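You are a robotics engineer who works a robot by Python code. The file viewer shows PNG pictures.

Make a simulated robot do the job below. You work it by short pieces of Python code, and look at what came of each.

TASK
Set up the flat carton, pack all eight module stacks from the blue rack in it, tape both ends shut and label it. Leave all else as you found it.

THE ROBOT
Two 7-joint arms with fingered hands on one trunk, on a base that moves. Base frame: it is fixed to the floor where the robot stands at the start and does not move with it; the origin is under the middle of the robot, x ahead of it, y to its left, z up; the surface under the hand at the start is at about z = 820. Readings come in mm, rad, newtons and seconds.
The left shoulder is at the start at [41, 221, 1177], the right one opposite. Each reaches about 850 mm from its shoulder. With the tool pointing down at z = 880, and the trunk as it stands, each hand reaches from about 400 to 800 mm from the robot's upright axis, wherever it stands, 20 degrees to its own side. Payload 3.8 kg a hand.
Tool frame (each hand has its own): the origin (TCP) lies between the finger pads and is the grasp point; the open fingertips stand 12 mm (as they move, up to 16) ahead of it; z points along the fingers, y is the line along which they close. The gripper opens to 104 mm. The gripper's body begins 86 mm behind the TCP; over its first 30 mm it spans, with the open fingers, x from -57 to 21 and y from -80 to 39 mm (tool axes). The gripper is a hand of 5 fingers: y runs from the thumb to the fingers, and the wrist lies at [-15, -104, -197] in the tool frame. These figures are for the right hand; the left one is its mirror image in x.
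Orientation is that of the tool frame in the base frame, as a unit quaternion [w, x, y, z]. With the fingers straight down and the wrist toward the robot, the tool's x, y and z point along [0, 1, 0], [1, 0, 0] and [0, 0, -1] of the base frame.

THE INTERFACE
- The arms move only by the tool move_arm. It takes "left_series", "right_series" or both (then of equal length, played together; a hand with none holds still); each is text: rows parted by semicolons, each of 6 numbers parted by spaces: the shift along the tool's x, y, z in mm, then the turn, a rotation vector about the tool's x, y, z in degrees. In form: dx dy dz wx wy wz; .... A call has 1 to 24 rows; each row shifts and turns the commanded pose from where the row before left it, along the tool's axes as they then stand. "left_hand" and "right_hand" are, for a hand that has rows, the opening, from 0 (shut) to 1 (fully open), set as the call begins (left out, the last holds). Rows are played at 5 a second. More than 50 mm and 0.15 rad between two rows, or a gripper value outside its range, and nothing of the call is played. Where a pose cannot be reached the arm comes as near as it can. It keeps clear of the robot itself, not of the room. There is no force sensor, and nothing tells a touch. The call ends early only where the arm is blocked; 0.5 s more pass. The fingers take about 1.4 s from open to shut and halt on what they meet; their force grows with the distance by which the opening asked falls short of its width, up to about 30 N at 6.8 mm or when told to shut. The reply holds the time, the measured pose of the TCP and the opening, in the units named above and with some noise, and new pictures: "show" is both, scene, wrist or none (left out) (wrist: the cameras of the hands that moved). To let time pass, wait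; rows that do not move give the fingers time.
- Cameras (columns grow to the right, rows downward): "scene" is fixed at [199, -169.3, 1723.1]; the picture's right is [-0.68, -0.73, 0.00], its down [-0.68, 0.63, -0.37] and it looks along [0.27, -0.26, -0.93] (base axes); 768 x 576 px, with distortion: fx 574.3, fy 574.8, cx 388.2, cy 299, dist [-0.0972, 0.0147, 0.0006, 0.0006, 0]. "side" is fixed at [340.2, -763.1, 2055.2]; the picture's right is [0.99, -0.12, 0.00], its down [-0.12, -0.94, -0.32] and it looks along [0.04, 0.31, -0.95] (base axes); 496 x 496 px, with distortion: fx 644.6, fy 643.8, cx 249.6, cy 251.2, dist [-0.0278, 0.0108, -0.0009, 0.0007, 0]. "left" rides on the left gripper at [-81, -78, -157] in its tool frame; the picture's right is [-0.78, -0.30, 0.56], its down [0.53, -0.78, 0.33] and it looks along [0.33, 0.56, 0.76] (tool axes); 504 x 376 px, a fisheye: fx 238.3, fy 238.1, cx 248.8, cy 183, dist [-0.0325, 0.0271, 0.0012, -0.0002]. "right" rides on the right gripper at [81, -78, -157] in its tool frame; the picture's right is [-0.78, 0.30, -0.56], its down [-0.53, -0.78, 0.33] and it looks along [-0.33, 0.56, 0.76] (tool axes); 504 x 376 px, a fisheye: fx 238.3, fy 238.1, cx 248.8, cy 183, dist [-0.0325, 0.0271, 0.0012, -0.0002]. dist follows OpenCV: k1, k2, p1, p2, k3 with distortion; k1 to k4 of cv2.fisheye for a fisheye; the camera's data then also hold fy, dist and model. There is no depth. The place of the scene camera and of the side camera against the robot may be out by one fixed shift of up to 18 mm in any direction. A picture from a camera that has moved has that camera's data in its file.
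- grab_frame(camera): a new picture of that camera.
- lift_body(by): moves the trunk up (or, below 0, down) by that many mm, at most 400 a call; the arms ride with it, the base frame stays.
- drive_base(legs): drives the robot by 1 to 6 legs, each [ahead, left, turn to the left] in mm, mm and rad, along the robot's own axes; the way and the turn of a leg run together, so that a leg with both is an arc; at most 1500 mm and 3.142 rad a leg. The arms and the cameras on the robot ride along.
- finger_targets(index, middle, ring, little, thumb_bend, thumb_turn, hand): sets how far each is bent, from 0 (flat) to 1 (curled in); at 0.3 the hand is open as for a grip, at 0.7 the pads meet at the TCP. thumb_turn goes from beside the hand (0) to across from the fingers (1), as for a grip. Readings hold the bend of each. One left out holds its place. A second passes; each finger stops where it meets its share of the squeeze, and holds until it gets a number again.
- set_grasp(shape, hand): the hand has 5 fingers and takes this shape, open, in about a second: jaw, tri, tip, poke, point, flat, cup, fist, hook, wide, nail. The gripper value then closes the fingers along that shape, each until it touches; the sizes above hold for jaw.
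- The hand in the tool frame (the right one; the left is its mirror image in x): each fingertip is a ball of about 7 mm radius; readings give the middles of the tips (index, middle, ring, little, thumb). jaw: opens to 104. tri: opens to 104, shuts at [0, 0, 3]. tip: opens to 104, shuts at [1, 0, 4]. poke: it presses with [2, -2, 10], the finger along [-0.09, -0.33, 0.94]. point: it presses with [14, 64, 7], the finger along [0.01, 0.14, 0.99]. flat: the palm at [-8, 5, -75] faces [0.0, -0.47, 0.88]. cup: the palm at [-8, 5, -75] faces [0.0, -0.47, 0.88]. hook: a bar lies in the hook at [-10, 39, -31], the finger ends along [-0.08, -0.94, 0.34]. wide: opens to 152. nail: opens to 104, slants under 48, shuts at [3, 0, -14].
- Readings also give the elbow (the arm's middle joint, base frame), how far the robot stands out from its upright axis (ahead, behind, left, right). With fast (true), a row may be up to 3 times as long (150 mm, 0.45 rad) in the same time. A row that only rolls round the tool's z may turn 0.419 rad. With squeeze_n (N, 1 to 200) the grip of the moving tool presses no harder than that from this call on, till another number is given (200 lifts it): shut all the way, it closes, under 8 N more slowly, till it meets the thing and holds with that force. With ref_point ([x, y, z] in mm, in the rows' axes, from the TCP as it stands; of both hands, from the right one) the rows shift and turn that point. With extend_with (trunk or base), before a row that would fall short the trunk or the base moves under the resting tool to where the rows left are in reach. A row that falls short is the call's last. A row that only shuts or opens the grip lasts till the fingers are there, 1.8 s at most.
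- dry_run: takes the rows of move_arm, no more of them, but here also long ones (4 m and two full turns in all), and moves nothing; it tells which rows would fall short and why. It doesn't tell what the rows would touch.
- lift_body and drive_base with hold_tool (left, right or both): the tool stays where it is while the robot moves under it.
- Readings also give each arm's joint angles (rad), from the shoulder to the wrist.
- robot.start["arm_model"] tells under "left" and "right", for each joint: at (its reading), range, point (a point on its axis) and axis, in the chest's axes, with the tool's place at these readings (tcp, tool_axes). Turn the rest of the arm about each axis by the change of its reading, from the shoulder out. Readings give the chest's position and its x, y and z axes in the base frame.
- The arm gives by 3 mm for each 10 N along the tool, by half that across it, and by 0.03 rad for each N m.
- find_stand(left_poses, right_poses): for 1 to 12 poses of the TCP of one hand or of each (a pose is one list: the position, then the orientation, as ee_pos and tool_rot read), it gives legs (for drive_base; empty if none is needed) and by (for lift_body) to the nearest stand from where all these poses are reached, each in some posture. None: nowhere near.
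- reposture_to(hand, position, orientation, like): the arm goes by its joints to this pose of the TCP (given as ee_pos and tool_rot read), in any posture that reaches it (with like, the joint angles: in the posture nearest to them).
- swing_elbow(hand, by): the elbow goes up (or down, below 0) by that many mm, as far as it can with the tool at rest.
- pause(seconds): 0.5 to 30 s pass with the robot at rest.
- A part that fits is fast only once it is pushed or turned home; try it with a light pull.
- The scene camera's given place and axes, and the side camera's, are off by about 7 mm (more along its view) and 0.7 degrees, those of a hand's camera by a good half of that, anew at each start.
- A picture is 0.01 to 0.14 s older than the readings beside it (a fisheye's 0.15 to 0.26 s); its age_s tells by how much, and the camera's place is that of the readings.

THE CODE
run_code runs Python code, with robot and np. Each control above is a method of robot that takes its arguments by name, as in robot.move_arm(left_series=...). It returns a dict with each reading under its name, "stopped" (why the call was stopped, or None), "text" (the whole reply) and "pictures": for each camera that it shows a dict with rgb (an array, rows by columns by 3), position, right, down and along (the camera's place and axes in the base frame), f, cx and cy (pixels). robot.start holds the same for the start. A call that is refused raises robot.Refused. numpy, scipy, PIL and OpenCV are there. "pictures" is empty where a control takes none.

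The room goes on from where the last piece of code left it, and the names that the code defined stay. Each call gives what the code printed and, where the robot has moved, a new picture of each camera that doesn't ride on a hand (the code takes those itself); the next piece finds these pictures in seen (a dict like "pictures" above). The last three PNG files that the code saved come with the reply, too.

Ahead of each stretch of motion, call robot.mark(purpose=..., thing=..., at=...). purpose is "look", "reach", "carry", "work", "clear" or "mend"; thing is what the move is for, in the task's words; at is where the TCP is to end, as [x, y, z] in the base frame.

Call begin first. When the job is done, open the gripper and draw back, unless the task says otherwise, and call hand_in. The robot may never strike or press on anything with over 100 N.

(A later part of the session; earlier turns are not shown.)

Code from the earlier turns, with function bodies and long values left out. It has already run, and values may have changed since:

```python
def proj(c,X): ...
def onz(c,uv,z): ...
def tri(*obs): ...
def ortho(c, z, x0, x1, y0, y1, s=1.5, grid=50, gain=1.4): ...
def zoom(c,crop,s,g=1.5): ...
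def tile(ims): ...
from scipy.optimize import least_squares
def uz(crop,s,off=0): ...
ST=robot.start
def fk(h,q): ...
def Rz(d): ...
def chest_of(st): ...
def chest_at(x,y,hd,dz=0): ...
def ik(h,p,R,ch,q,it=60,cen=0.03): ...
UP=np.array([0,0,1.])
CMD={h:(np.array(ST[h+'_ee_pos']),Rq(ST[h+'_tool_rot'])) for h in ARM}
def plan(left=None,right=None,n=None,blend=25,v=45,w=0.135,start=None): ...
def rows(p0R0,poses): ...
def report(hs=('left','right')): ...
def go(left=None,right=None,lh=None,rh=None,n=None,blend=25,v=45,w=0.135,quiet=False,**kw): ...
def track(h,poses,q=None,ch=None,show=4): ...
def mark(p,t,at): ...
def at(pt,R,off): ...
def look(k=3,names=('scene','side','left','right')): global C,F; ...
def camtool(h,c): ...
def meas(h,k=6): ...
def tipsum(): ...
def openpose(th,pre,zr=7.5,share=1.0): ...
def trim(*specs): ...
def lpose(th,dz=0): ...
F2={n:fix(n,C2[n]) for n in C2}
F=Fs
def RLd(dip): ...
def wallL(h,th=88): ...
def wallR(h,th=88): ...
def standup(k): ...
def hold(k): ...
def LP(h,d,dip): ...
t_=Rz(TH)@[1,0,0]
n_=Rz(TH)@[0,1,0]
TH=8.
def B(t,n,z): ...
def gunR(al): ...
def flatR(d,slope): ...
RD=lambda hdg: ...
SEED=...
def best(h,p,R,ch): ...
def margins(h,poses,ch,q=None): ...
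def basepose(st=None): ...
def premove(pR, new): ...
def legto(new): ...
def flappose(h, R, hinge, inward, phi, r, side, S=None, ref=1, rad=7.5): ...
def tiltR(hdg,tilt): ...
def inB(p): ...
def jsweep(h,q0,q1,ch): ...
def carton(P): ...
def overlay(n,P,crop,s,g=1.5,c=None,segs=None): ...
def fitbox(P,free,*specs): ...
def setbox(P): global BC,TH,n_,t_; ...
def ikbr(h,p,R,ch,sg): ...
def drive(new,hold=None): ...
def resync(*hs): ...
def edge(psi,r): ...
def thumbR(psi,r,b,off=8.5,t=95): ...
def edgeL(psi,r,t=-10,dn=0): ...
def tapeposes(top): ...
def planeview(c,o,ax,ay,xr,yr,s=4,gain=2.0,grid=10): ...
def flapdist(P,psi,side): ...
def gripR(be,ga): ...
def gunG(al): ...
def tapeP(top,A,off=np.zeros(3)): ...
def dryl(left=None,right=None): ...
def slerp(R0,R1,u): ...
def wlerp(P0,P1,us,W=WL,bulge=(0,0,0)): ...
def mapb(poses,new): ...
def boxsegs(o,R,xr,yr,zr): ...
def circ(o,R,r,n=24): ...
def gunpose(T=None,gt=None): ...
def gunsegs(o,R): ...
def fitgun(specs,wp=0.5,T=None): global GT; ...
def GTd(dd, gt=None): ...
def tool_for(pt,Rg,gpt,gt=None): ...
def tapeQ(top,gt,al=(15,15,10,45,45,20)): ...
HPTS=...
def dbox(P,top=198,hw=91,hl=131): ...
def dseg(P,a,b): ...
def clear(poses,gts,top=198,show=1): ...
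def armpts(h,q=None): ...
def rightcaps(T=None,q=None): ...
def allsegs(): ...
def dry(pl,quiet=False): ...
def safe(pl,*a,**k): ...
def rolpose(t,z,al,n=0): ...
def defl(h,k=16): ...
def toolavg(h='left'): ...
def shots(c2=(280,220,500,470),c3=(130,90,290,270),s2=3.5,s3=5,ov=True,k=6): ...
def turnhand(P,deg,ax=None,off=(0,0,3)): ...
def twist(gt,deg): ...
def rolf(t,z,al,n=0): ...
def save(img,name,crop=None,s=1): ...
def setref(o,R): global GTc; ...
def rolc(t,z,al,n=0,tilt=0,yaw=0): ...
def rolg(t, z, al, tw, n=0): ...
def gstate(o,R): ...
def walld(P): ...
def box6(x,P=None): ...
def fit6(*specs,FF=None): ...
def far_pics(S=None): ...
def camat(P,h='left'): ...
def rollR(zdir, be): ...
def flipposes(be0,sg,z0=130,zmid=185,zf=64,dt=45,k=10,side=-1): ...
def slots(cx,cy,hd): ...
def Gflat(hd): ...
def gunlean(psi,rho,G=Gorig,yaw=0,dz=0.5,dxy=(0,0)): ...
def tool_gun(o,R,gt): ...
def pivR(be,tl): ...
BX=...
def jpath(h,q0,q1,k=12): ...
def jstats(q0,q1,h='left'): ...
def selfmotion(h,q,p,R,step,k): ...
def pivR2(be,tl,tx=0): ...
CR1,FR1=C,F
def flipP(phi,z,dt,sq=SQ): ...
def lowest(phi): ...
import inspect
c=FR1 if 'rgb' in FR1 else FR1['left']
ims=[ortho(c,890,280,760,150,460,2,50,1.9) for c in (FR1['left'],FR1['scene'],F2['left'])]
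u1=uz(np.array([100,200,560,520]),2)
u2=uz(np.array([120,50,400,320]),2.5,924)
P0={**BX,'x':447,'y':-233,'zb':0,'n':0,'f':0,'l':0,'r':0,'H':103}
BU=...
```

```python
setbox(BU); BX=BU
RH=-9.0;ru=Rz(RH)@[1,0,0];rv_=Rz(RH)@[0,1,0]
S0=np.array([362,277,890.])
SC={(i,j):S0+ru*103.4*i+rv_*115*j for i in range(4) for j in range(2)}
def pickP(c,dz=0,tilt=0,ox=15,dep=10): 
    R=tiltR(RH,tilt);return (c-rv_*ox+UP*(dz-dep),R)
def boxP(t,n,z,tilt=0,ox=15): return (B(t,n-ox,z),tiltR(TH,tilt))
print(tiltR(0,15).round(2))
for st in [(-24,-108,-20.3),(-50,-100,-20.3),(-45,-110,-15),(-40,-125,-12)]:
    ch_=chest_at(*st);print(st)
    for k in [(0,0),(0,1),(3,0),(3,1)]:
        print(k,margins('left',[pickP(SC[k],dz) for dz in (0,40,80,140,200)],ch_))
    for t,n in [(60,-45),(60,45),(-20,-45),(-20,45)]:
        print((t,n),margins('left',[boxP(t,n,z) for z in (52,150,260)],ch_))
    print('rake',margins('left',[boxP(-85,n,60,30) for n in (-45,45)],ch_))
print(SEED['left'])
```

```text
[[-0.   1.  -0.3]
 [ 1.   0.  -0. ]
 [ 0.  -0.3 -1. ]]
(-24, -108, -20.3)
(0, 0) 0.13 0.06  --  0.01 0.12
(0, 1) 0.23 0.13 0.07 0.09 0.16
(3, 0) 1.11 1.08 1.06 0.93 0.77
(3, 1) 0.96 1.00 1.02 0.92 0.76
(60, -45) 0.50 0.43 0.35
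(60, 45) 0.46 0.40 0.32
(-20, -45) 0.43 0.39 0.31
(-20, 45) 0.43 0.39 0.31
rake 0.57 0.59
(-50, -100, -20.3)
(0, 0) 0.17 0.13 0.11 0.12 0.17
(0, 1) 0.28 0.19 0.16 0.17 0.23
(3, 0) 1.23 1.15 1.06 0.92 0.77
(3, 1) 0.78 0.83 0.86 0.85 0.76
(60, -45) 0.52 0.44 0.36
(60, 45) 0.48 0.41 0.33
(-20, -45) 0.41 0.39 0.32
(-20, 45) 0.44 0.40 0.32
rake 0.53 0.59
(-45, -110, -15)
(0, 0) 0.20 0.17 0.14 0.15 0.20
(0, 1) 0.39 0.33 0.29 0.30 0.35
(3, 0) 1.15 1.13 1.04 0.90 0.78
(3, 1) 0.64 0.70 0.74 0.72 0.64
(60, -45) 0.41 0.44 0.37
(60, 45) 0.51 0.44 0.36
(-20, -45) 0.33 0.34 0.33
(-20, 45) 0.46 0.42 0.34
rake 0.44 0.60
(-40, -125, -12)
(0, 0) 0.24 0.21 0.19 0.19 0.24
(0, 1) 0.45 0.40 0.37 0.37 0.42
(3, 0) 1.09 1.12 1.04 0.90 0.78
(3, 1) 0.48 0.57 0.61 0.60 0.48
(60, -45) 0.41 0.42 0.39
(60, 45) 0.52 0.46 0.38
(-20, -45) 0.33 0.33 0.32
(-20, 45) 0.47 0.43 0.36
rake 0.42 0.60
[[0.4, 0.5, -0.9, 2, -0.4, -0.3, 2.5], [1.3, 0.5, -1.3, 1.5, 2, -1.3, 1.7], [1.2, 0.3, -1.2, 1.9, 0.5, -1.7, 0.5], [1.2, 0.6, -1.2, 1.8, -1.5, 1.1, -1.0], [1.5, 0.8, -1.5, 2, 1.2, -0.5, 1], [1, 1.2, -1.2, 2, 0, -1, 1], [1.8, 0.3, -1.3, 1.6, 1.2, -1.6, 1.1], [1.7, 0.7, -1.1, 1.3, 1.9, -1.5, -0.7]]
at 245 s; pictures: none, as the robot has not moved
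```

```python
ch=chest_of(ST)
p0,R0=CMD['left']
print(R0.round(2))
Hov=pickP(SC[(3,0)],95)
Hov=(Hov[0]-ru*12,Hov[1])
wps=[(p0+t_*26+UP*12,R0),(p0+t_*38+n_*25+UP*100,slerp(R0,Hov[1],0.08)),(np.array([650,60,1035.]),slerp(R0,Hov[1],0.62)),Hov]
pl=plan(left=wps);print(len(pl['left']))
q=track('left',pl['left'],show=3)
print('box',min(dbox(p+HPTS@R.T) for p,R in pl['left'][2:]),'wall',min(walld(p+HPTS@R.T) for p,R in pl['left']))
dry(pl)
pl2=plan(left=[pickP(SC[(3,0)]),pickP(SC[(3,0)],90),(np.array([600,20,1095.]),tiltR(8,0)),boxP(55,-30,275),boxP(55,-30,52)],start={'left':Hov})
q2=track('left',pl2['left'],q=q,show=3)
```

```text
[[-0.5  0.6 -0.7]
 [ 0.8 -0.  -0.6]
 [-0.3 -0.8 -0.4]]
12
   2 [1.33, 0.64, -0.94, 0.99, 1.56, -1.63, 0.99] e 0 m 0.38 [ 371.  147. 1107.]
   5 [1.5, 0.92, -1.13, 1.18, 1.52, -1.56, 0.76] e 0 m 0.45 [ 353.  220. 1153.]
   8 [1.5, 1.23, -1.19, 1.4, 1.41, -1.34, 0.49] e 0 m 0.67 [ 301.  292. 1165.]
   11 [1.31, 1.5, -1.19, 1.53, 1.38, -0.95, 0.27] e 0 m 0.98 [ 238.  340. 1170.]
left worst margin 0.38 err 0 step 0.16
box 36.28017025147028 wall 164.03701614884488
dry n=12: every row is in reach
   2 [1.2, 1.45, -1.19, 1.46, 1.36, -0.84, 0.27] e 0 m 1.05 [ 250.  333. 1157.]
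   5 [1.33, 1.41, -1.07, 1.71, 1.17, -1.19, 0.64] e 0 m 0.80 [ 259.  327. 1165.]
   8 [1.56, 1.17, -1.11, 1.84, 1.04, -1.6, 1.03] e 0 m 0.40 [ 312.  281. 1172.]
   11 [1.86, 0.83, -1.46, 1.79, 1.09, -1.78, 1.5] e 0 m 0.23 [ 362.  194. 1219.]
   14 [2.09, 0.36, -1.76, 1.5, 1.34, -1.78, 1.86] e 0 m 0.23 [ 365.   66. 1284.]
   17 [1.94, 0.26, -1.88, 1.48, 1.27, -1.65, 2.05] e 0 m 0.35 [ 374.   31. 1240.]
   20 [1.66, 0.24, -1.85, 1.41, 1.02, -1.61, 2.11] e 0 m 0.40 [ 380.   25. 1161.]
left worst margin 0.22 err 0 step 0.18
at 245 s; pictures: scene, side
```

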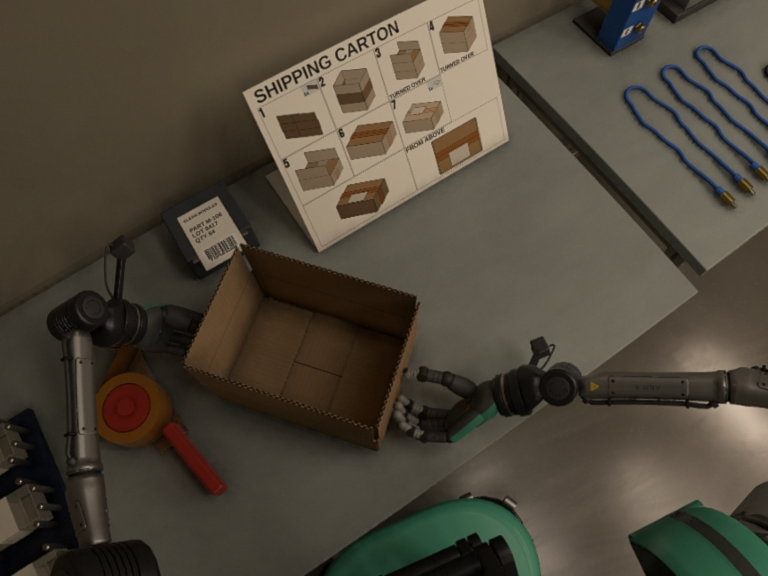

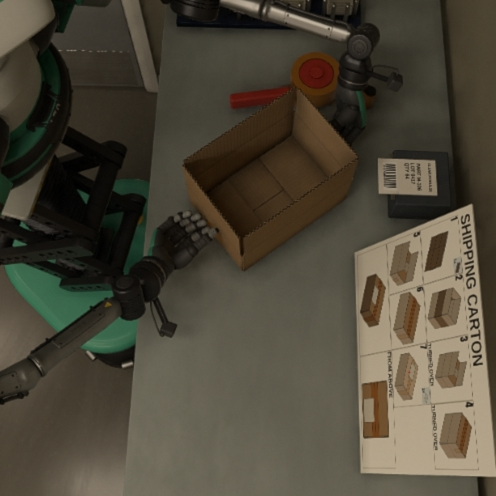

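```python
r=robot.dry_run(left_series=rows(CMD['left'],pl['left']));print(r['text']);print([k for k in r.keys()])
print({k:v for k,v in ST.items() if k not in('text','pictures')})
print(robot.start['arm_model']['left'])
```

```text
every row is in reach
left fingertips at the last pose, as now bent (base frame): [[665.0, 209.0, 972.0], [667.0, 226.0, 972.0], [671.0, 242.0, 976.0], [675.0, 257.0, 988.0], [642.0, 219.0, 973.0]]
['stopped', 'text', 'every row is in reach', 'left fingertips at the last pose, as now bent (base frame)', 'pictures']
{'stopped': None, 'time_s': 245.0, 'left_ee_pos': [580.2, -162.7, 876.4], 'left_tool_rot': [-0.129, 0.506, 0.682, -0.511], 'left_width': 10.5, 'left_shape': 'jaw', 'left_bend': [0.66, 0.66, 0.66, 0.65, 0.67, 1.0], 'left_fingertips': [[-6.2, 12.0, 3.9], [11.2, 11.5, 3.9], [27.7, 13.1, -0.1], [43.3, 15.2, -11.0], [0.7, -11.7, 3.3]], 'left_joint angles': [1.126, 0.482, -0.773, 0.874, 1.424, -1.55, 0.962], 'left_elbow': [357.8, 114.4, 1049.9], 'right_ee_pos': [324.8, -310.2, 879.0], 'right_tool_rot': [0.692, -0.456, 0.54, -0.146], 'right_width': 42.1, 'right_shape': 'jaw', 'right_bend': [0.54, 0.54, 0.53, 0.54, 0.53, 1.0], 'right_fingertips': [[5.3, 27.3, 3.6], [-10.7, 28.3, 3.6], [-27.1, 28.9, 1.3], [-41.8, 30.6, -12.2], [-2.5, -30.2, 3.1]], 'right_joint angles': [1.103, 1.286, -1.66, 2.203, -0.99, 0.237, -0.459], 'right_elbow': [-68.2, -618.5, 1116.0], "left joints allow a turn about the tool's z of": [1.222, -0.524], "right joints allow a turn about the tool's z of": [5.061, 0.0], 'trunk travel left (down, up)': [-253.0, 203.0], 'robot x, y, heading': [-24.4, -108.2, -0.355], 'stands out': [660.0, 349.0, 410.0, 560.0], 'chest position': [-20.8, -108.5, 1180.6], 'chest axes': [[0.9325, -0.3439, -0.1104], [0.346, 0.9382, -0.0002], [0.1037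, -0.0381, 0.9939]]}
{'at': [1.11806, 0.12968, -1.09397, 1.96873, 0.4187, -1.99369, 1.23918], 'range': [[-1.15192, 2.96706], [-0.40143, 2.56563], [-2.56563, 2.56563], [0.03491, 2.51327], [-2.86234, 2.86234], [-2.00713, 2.00713], [-3.00197, 3.00197]], 'point': [[39.8, 152.2, 0.2], [39.8, 221.2, 0.2], [117.9, 232.6, -37.8], [309.2, 232.9, -115.7], [330.1, 135.9, -70.6], [315.6, -56.4, 41.4], [353.3, -56.4, 1.4]], 'axis': [[0.0, -1.0, 0.0001], [0.4373, 0.0001, 0.8993], [-0.8918, -0.1292, 0.4337], [-0.3352, -0.4553, -0.8249], [0.0653, 0.8622, -0.5024], [-0.6883, -0.3256, -0.6482], [-0.6856, 0.0001, 0.728]], 'slides': [False, False, False, False, False, False, False], 'tcp': [441.0, -71.5, -143.2], 'tool_axes': [[0.0, 1.0, -0.0001], [0.994, 0.0001, 0.1094], [0.1094, -0.0001, -0.994]]}
at 245 s; pictures: scene, side
```

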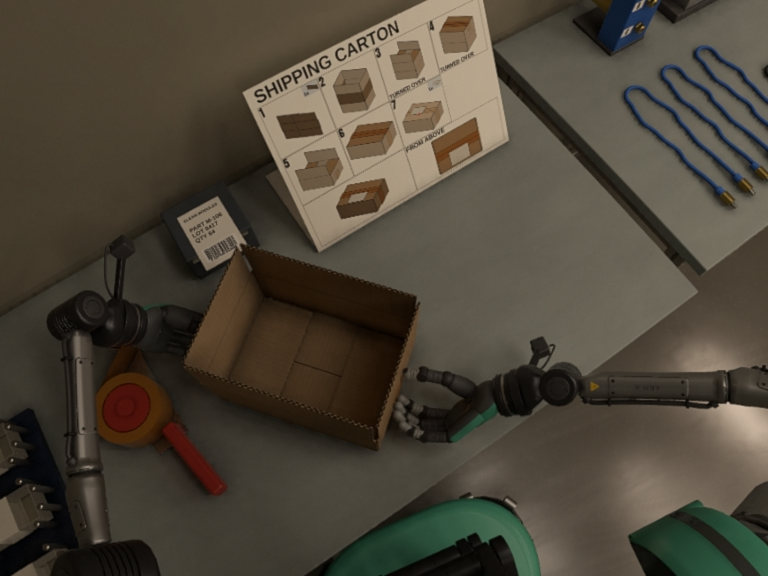

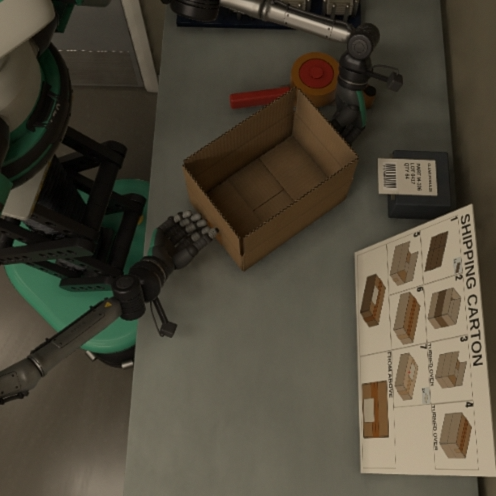

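```python
def drylong(wps,h='left'):
    r=robot.dry_run(**{h+'_series':rows(CMD[h],wps)});return ' | '.join(l for l in r['text'].split('\n') if 'fingertips' not in l)[:500]
def trip(k,tilt=0,t=55,n=-45):
    c=SC[k];top=pickP(c,85,tilt)
    return [pickP(c,60,tilt),pickP(c,0,tilt),top,((top[0]+boxP(t,n,275)[0])/2*[1,1,0]+[30,0,1090],tiltR(8,tilt)),boxP(t,n*0.6,275,tilt),boxP(t,n,52,tilt),boxP(t,n*0.6,230,tilt),((top[0]+boxP(t,n,275)[0])/2*[1,1,0]+[30,0,1050],tiltR(8,tilt))]
for k in SC:
    print(k,drylong(wps[:3]+trip(k,12 if k==(0,0) else 0)))
print(drylong(wps[:3]+trip((0,1))+trip((1,1),0,-20,-45)))
```

```text
(0, 0) every row is in reach
(0, 1) every row is in reach
(1, 0) every row is in reach
(1, 1) every row is in reach
(2, 0) every row is in reach
(2, 1) every row is in reach
(3, 0) every row is in reach
(3, 1) every row is in reach
Traceback (most recent call last):
  File "code210", line 8, in <module>
    print(drylong(wps[:3]+trip((0,1))+trip((1,1),0,-20,-45)))
          ~~~~~~~^^^^^^^^^^^^^^^^^^^^^^^^^^^^^^^^^^^^^^^^^^^
  File "code210", line 2, in drylong
    r=robot.dry_run(**{h+'_series':rows(CMD[h],wps)});return ' | '.join(l for l in r['text'].split('\n') if 'fingertips' not in l)[:500]
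Refused: row 19 goes too far
at 245 s; pictures: scene, side
```

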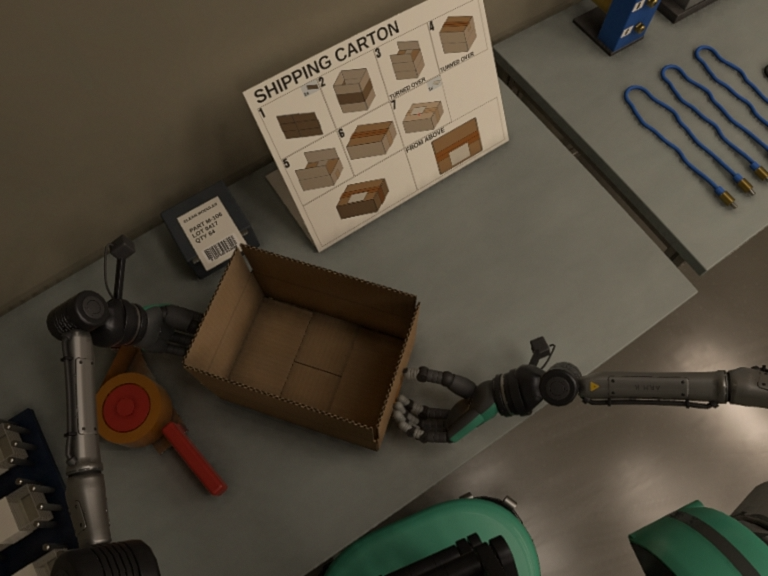

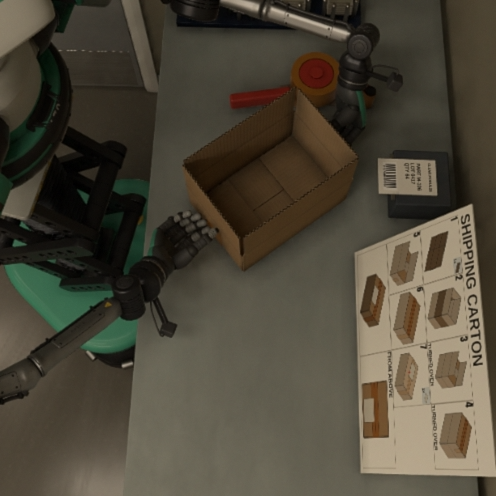

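```python
pR=CMD['right']
mark('clear','carton',wps[0][0])
safe({'left':[(p0+t_*12+UP*2,R0),(p0+t_*30+UP*22+n_*4,R0)],'right':[(pR[0]-t_*4,pR[1])]*2},quiet=True)
mark('reach','module stack',pickP(SC[(3,0)])[0])
Hov=pickP(SC[(3,0)],80);Hov=(Hov[0]-ru*6,Hov[1])
pl=plan(left=[(p0+t_*38+n_*30+UP*100,slerp(R0,Hov[1],0.1)),(np.array([650,60,1030.]),slerp(R0,Hov[1],0.62)),Hov])
safe(pl,lh=0.74);report(['right'])
look(4)
save(zoom(F['left'],np.array([0,0,504,376]),3.5,1.5),'a.png')
save(tile([ortho(F['left'],890,520,780,160,440,3.2,50,1.6),ortho(F['scene'],890,520,780,160,440,3.2,50,1.9)]),'b.png')
```

```text
left tcp [659.1 214.9 960.3] err [-1.   0.3  0.3] rot [0.  0.2 0.1] w 76.9 q [0.87, 1.45, -0.72, 1.5, 1.33, -0.98, 0.25]
right tcp [ 325.1 -310.4  879.7] err [ 1.5 -3.7  1. ] rot [ 0.   0.2 -0.2] w 42.3 q [1.1, 1.29, -1.66, 2.2, -0.98, 0.25, -0.46]
at 249 s; pictures: scene, side, a.png, b.png
```

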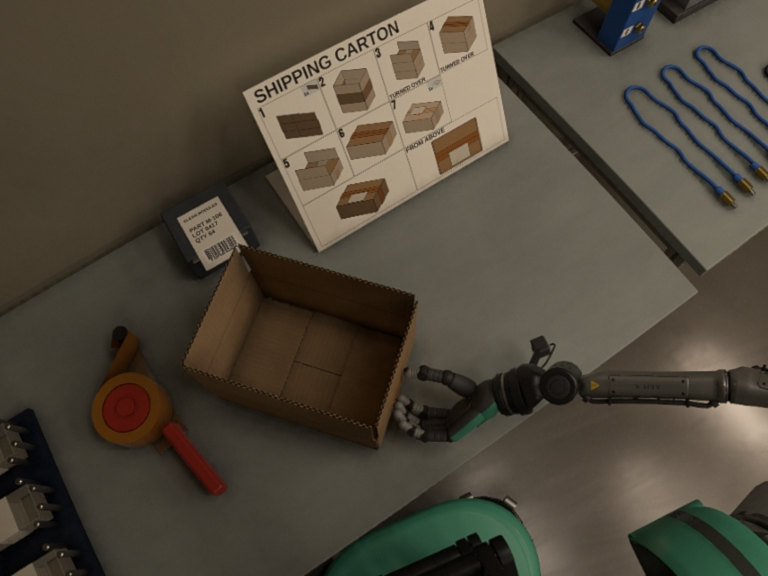

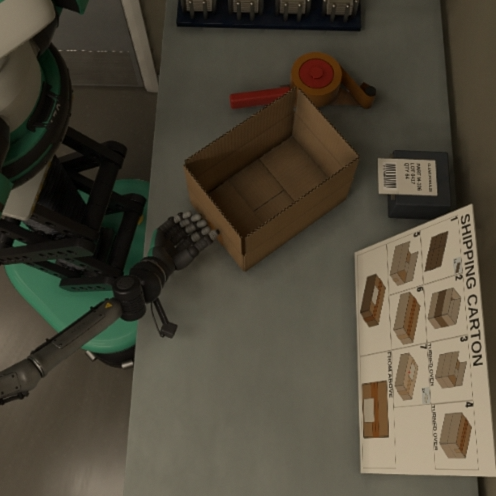

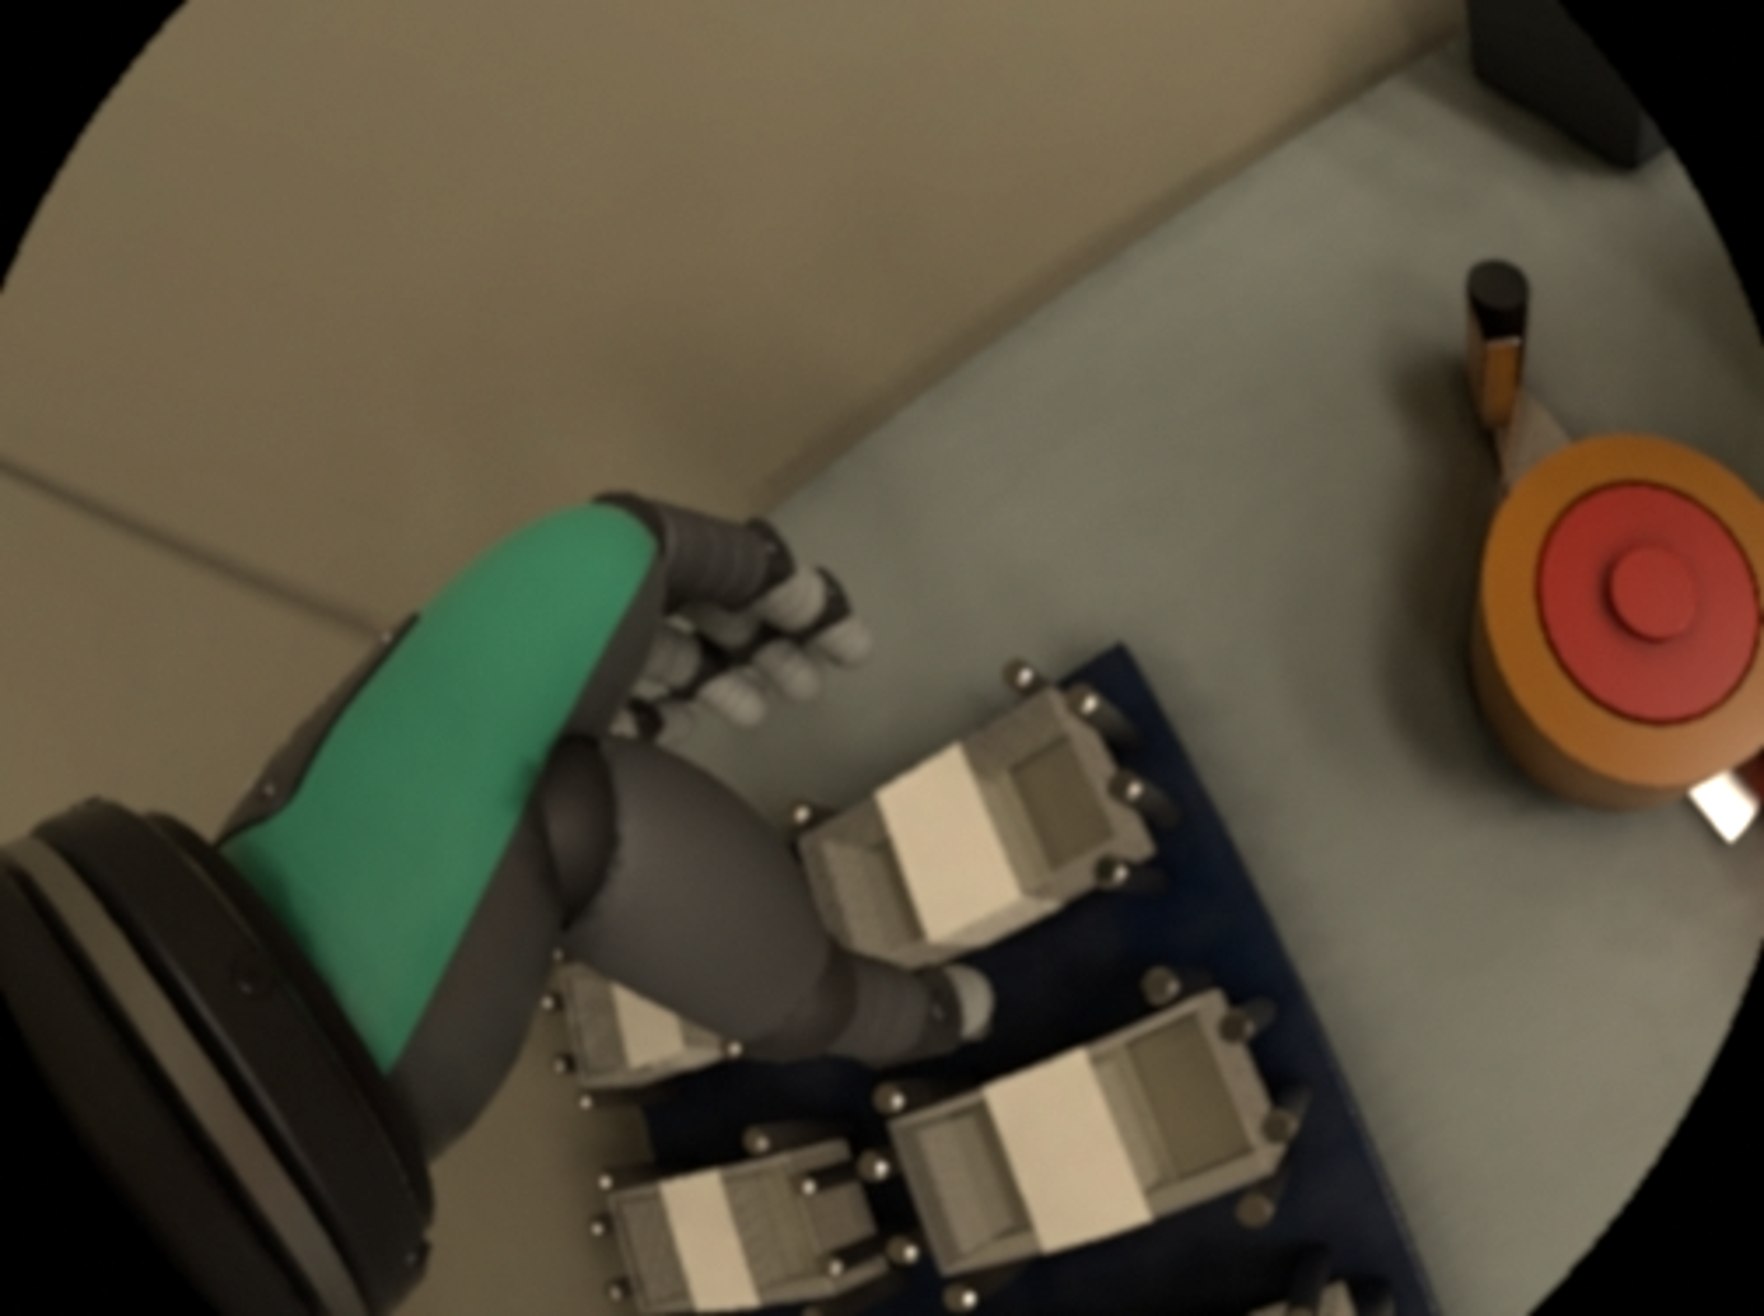

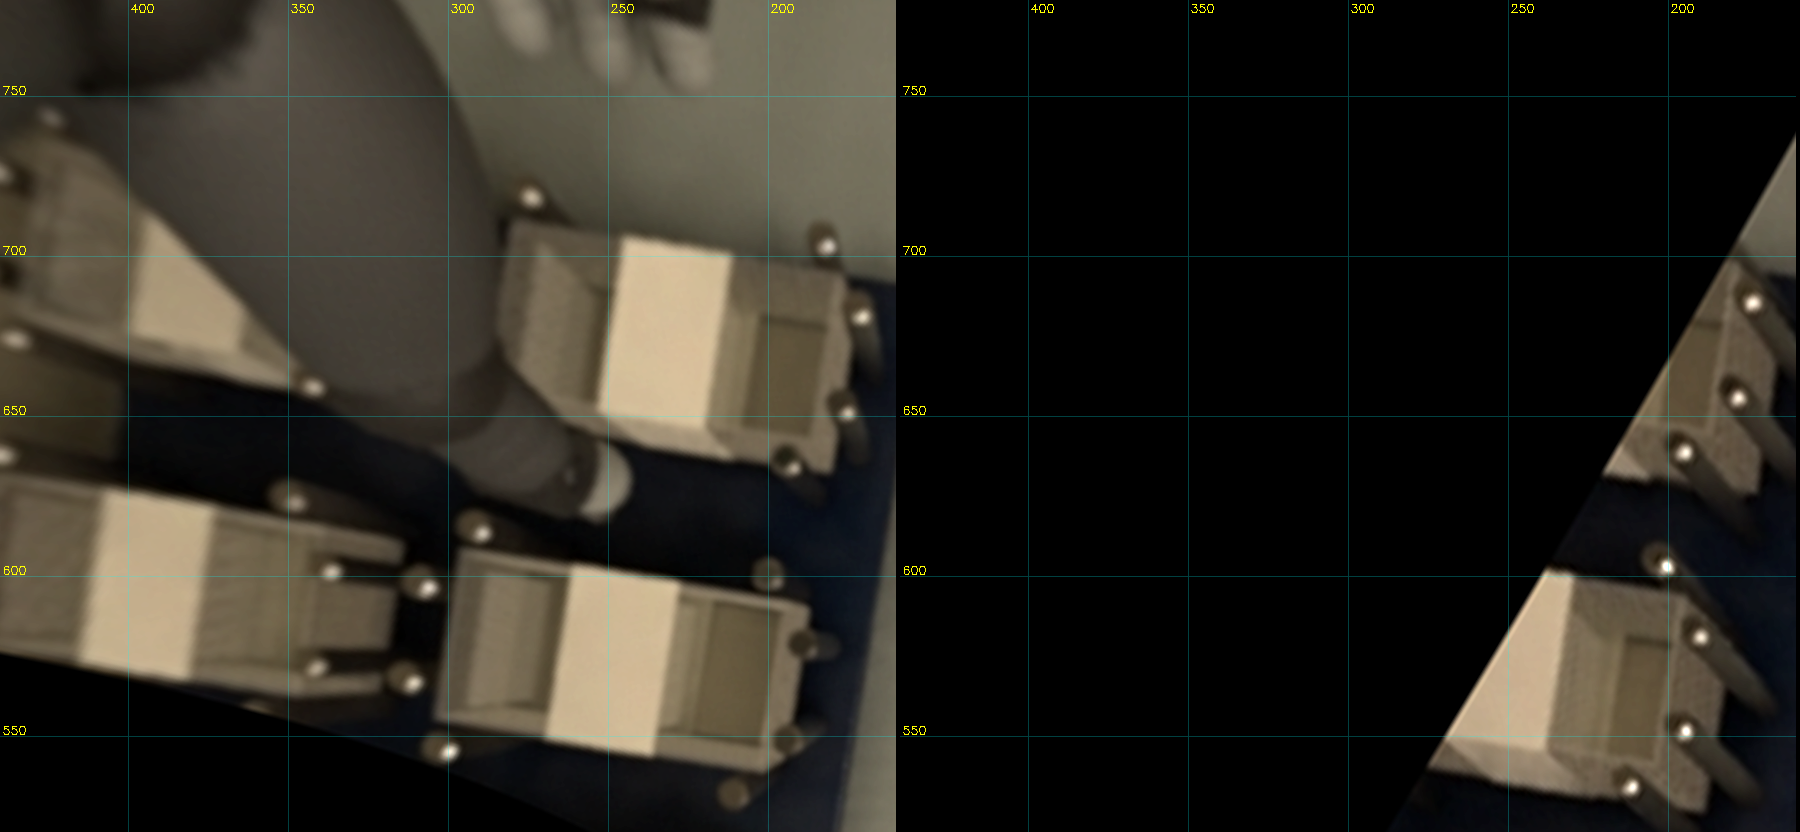

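```python
look(8)
cL=np.array([215,175,395,376]);cS1=np.array([0,400,110,576]);cD=np.array([170,0,370,40])
save(zoom(F['left'],cL,7,1.6),'a.png')
save(zoom(F['scene'],cS1,8,2.0),'b.png')
save(zoom(F['side'],cD,9,2.0),'c.png')
```

```text
at 249 s; pictures: a.png, b.png, c.png
```

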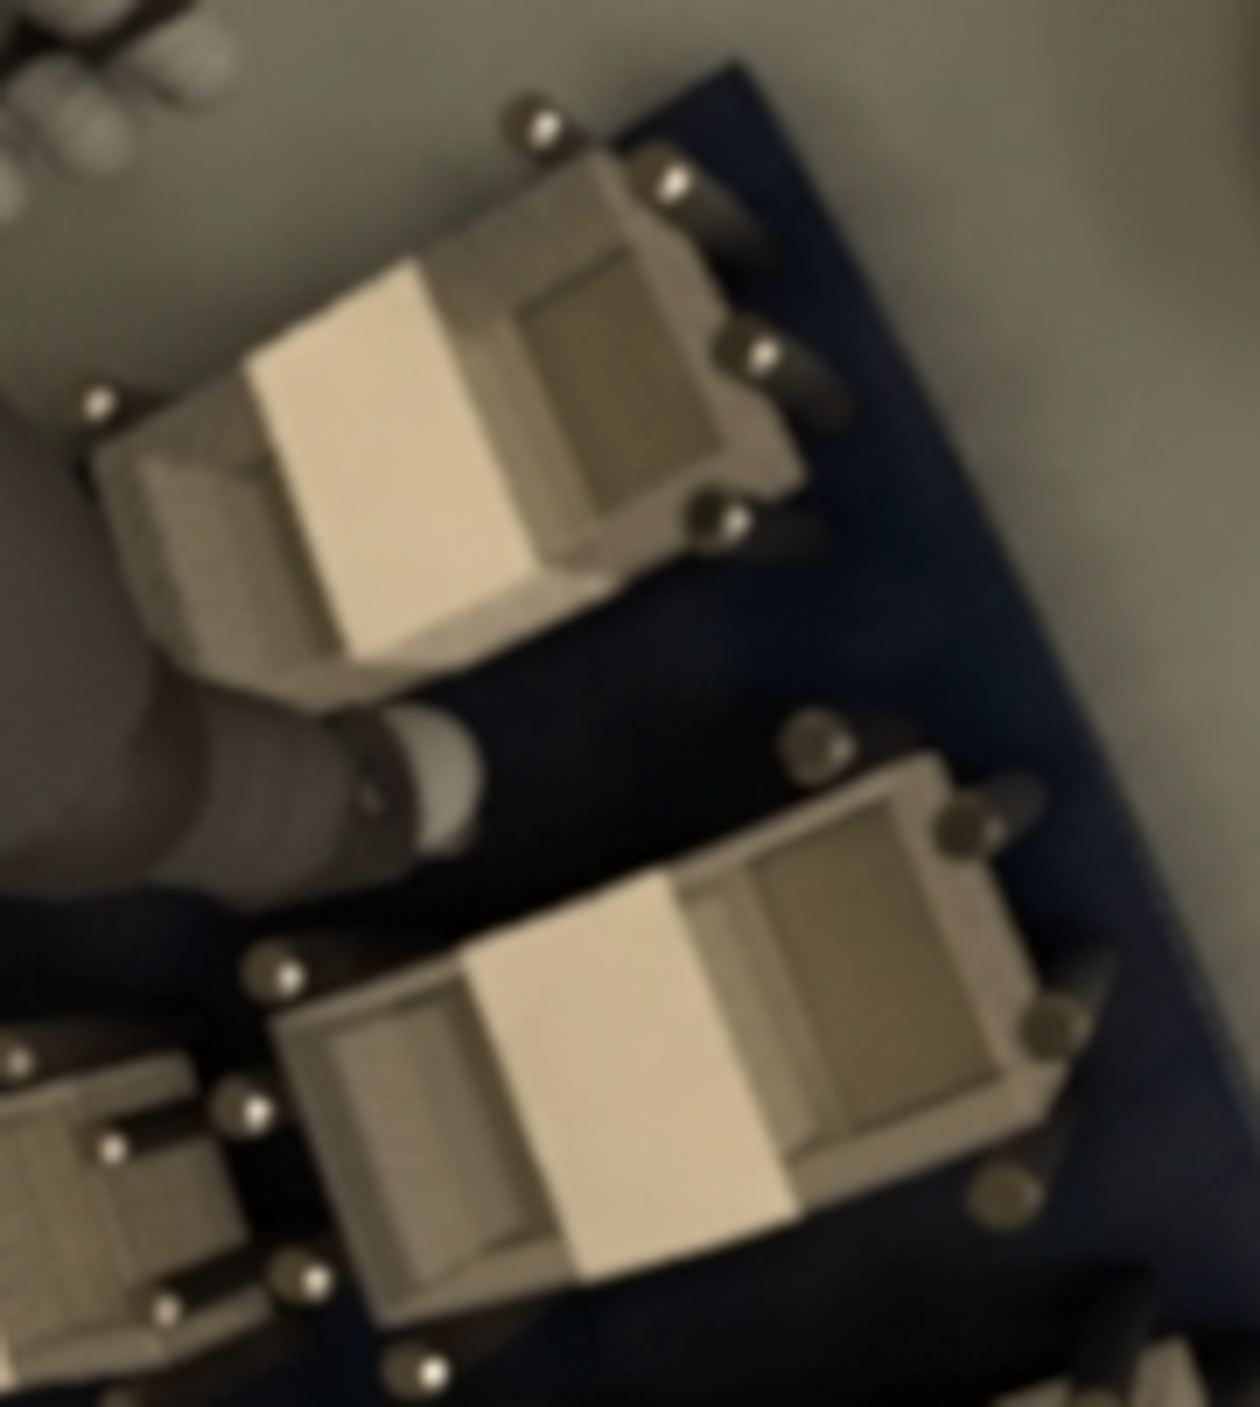

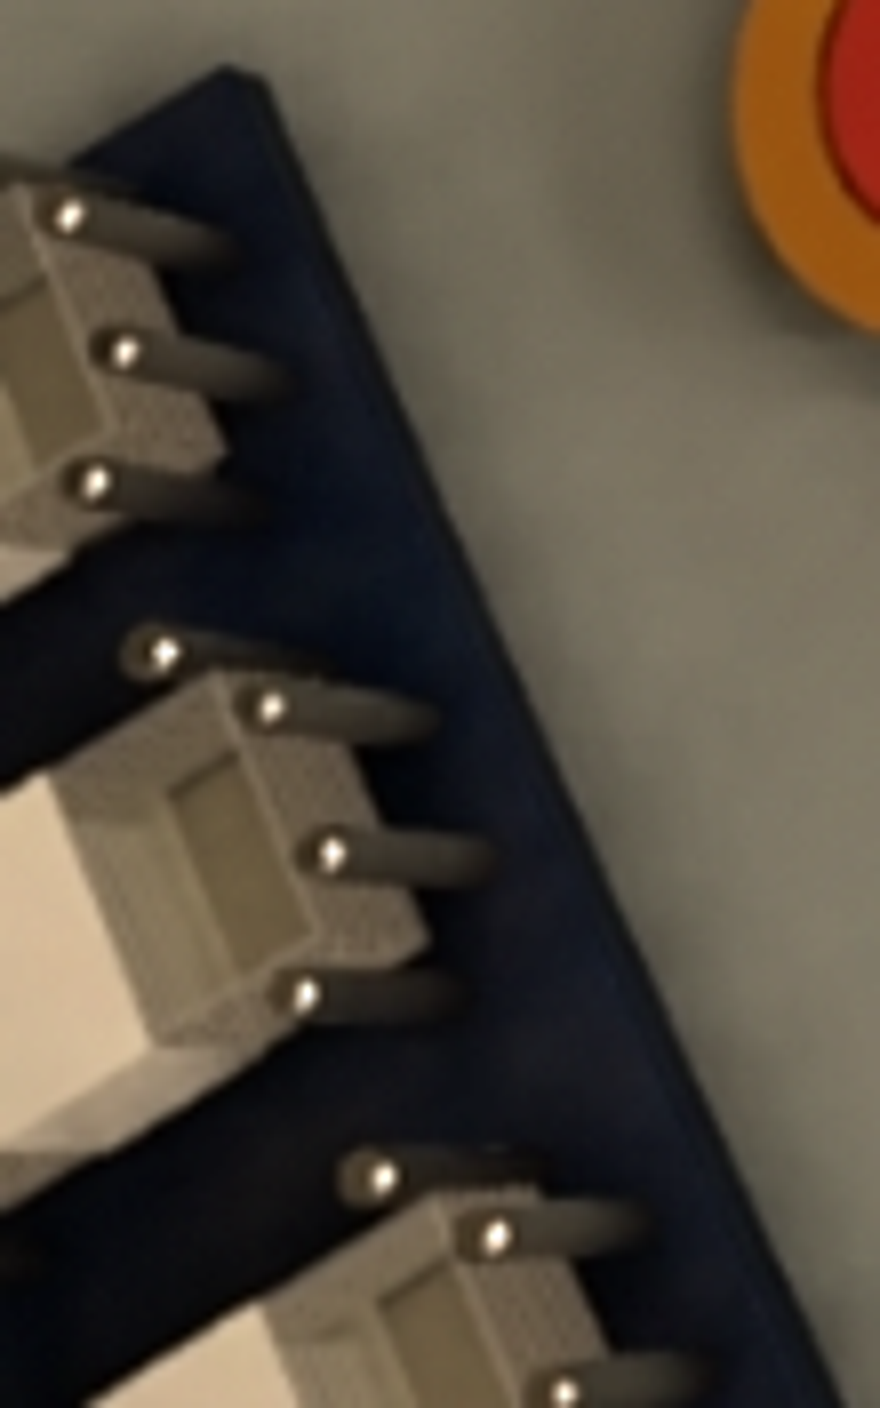

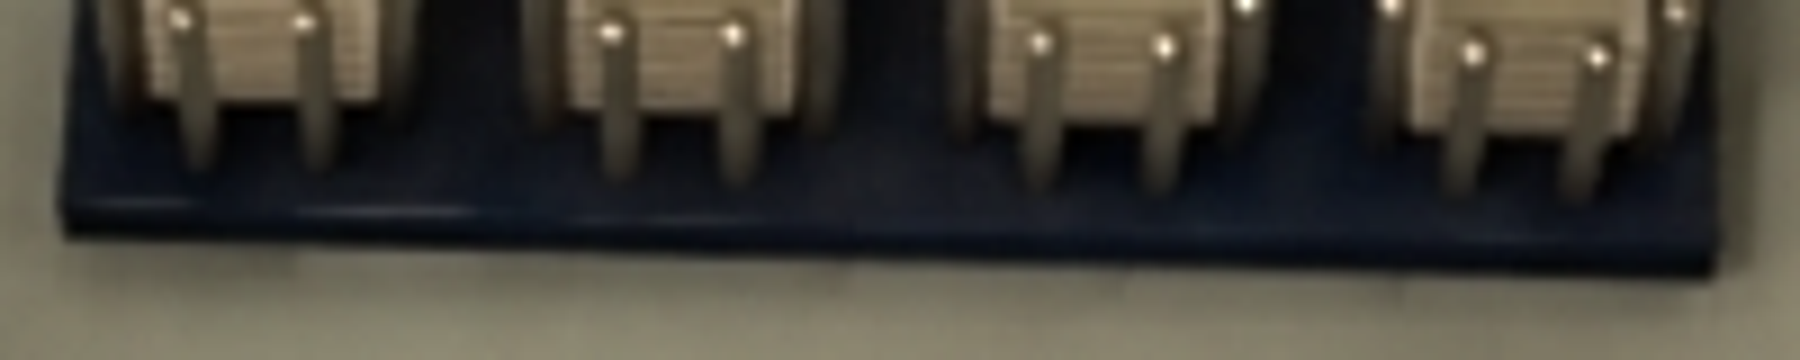

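```python
uL=uz(cL,7);uS=uz(cS1,8)
T3=trim(('left',uL,{'tfr':(597,148),'tnr':(725,447),'bnr':(808,478),'bbnr':(621,583),'2bnr':(802,1213),'2bfr':(665,871),'plate':(738,58),'pin1':(660,175),'pin2':(745,350),'pin3':(715,517),'pin4':(815,745),'pin5':(965,828),'pin6':(1050,1025),'pin7':(1002,1195)}),
 ('scene',uS,{'tfr':(15,185),'tnr':(108,430),'bnr':(228,450),'bbnr':(70,552),'2bnr':(155,1045),'2bfr':(45,770),'plate':(230,63),'pin1':(62,213),'pin2':(118,350),'pin3':(88,482),'pin4':(150,650),'pin5':(260,705),'pin6':(322,850),'pin7':(296,993)}))
def stackpts(c,h,L,W,Hs,bw):
    u=Rz(h)@[1,0,0];v=Rz(h)@[0,1,0];X={}
    for a,A in((-1,'n'),(1,'f')):
        for b,Bn in((1,'l'),(-1,'r')):
            X['t'+A+Bn]=c+u*a*W/2+v*b*L/2;X['b'+A+Bn]=X['t'+A+Bn]-UP*Hs
            X['B'+A+Bn]=c+u*a*(W/2+.3)+v*b*bw/2+UP*.3;X['C'+A+Bn]=X['B'+A+Bn]-UP*Hs
    return X
O=[(0,F['left'],uL,{'tfr':(597,148),'tnr':(725,447),'bnr':(808,478),'Cnr':(621,583),'Bfr':(413,259),'Bfl':(245,363),'Bnr':(543,566),'Bnl':(355,660),'tfl':(92,462),'bnl':(315,713)}),
(0,F['scene'],uS,{'tfr':(15,185),'tnr':(108,430),'bnr':(228,450),'Cnr':(70,552)}),
(1,F['left'],uL,{'Bnr':(802,1213),'Bfr':(665,871),'Bfl':(460,951),'Bnl':(585,1283),'tfl':(272,1022),'tnl':(380,1328),'bfr':(935,750)}),
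(1,F['scene'],uS,{'tfr':(215,672),'tnr':(318,930),'bnr':(431,942),'Bfr':(45,770),'Bnr':(155,1045),'Cnr':(262,1055)})]
def res(x):
    o=[]
    for i,c,f,d in O:
        X=stackpts(np.array([x[3*i],x[3*i+1],x[6]]),x[3*i+2],*x[7:11])
        sh=np.r_[x[11:13],0] if c is F['scene'] else 0
        for k,v in d.items(): o.append((proj(c,X[k]+sh)[0]-f(*v))*np.linalg.norm(X[k]-c['position'])/c['f'])
    return np.r_[np.concatenate(o),x[11:13]*0.5]
s=least_squares(res,[675,230,-9,575,245,-9,890,100,55,45,34,0,0],loss='soft_l1');print(np.round(s.x,1).tolist());print(np.round(np.linalg.norm(s.fun.reshape(-1,2),axis=1),1))
```

```text
tfr [690.9 175.5 899. ] [1.5 1.5]
tnr [642.1 186.2 895.3] [0.3 0.3]
bnr [639.9 183.6 862.7] [0.8 0.8]
bbnr [644.4 217.6 863.8] [0.6 0.6]
2bnr [544.2 235.6 893. ] [0.9 0.9]
2bfr [596.6 225.1 897.8] [0.4 0.4]
plate [716.8 151.9 840.6] [1.4 1.4]
pin1 [679.2 170.2 901. ] [1. 1.]
pin2 [650.1 175.1 900.7] [0.8 0.8]
pin3 [633.2 191.5 901.5] [0.4 0.4]
pin4 [599.2 197.2 902.2] [0. 0.]
pin5 [578.7 187.7 898.6] [0.1 0.1]
pin6 [550.1 192.6 897.1] [0.2 0.2]
pin7 [533.2 209.8 895.7] [0.3 0.3]
[676.7, 232.9, -8.5, 573.4, 249.3, -9.2, 888.6, 103.7, 54.1, 35.9, 34.1, 2.9, 2.1]
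[1.  2.5 0.3 1.1 0.6 0.1 0.7 0.2 0.9 5.9 0.1 1.6 0.8 0.5 0.5 0.2 0.4 0.5 0.7 0.5 1.3 0.7 1.2 0.4 0.5 0.9 2.5 1.8]
at 249 s; pictures: none, as the robot has not moved
```

```python
pR,RR,_=meas('right',6)
def tgrid(n,crop,s,xs=(-15,)):
    segs=[]
    for x in xs:
        for y in range(-160,81,20): segs.append((pR+RR@[x,y,-240],pR+RR@[x,y,20]))
        for z in range(-240,21,20): segs.append((pR+RR@[x,-160,z],pR+RR@[x,80,z]))
    return overlay(n,None,crop,s,2.0,segs=segs)
cA=np.array([380,320,620,470]);cB=np.array([90,195,230,350])
save(zoom(F['scene'],cA,7,2.0),'a.png');save(zoom(F['side'],cB,8,2.0),'b.png')
for n in('scene','side'): v=F[n]['position']-(pR+RR@[-15,-60,-130]);print(n,RR.T@v/np.linalg.norm(v))
t_w,R_w,P_w,A_w=fk('right',np.array(ST['right_joint angles']))
print('joint pts in tool',np.round((P_w-t_w)@R_w,0).tolist(),np.round(A_w@R_w,2).tolist())
```

```text
scene [-0.8 -0.6  0.1]
side [-0.3 -0.9 -0.1]
joint pts in tool [[-349.0, -102.0, -297.0], [-313.0, -130.0, -349.0], [-249.0, -163.0, -398.0], [-79.0, -234.0, -493.0], [-39.0, -196.0, -399.0], [-15.0, -104.0, -197.0], [-15.0, -71.0, -153.0]] [[0.52, -0.41, -0.75], [0.19, 0.91, -0.36], [0.73, -0.38, -0.57], [-0.14, -0.9, 0.42], [0.11, 0.41, 0.91], [-0.9, -0.36, 0.27], [0.0, 0.6, 0.8]]
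at 249 s; pictures: a.png, b.png
```

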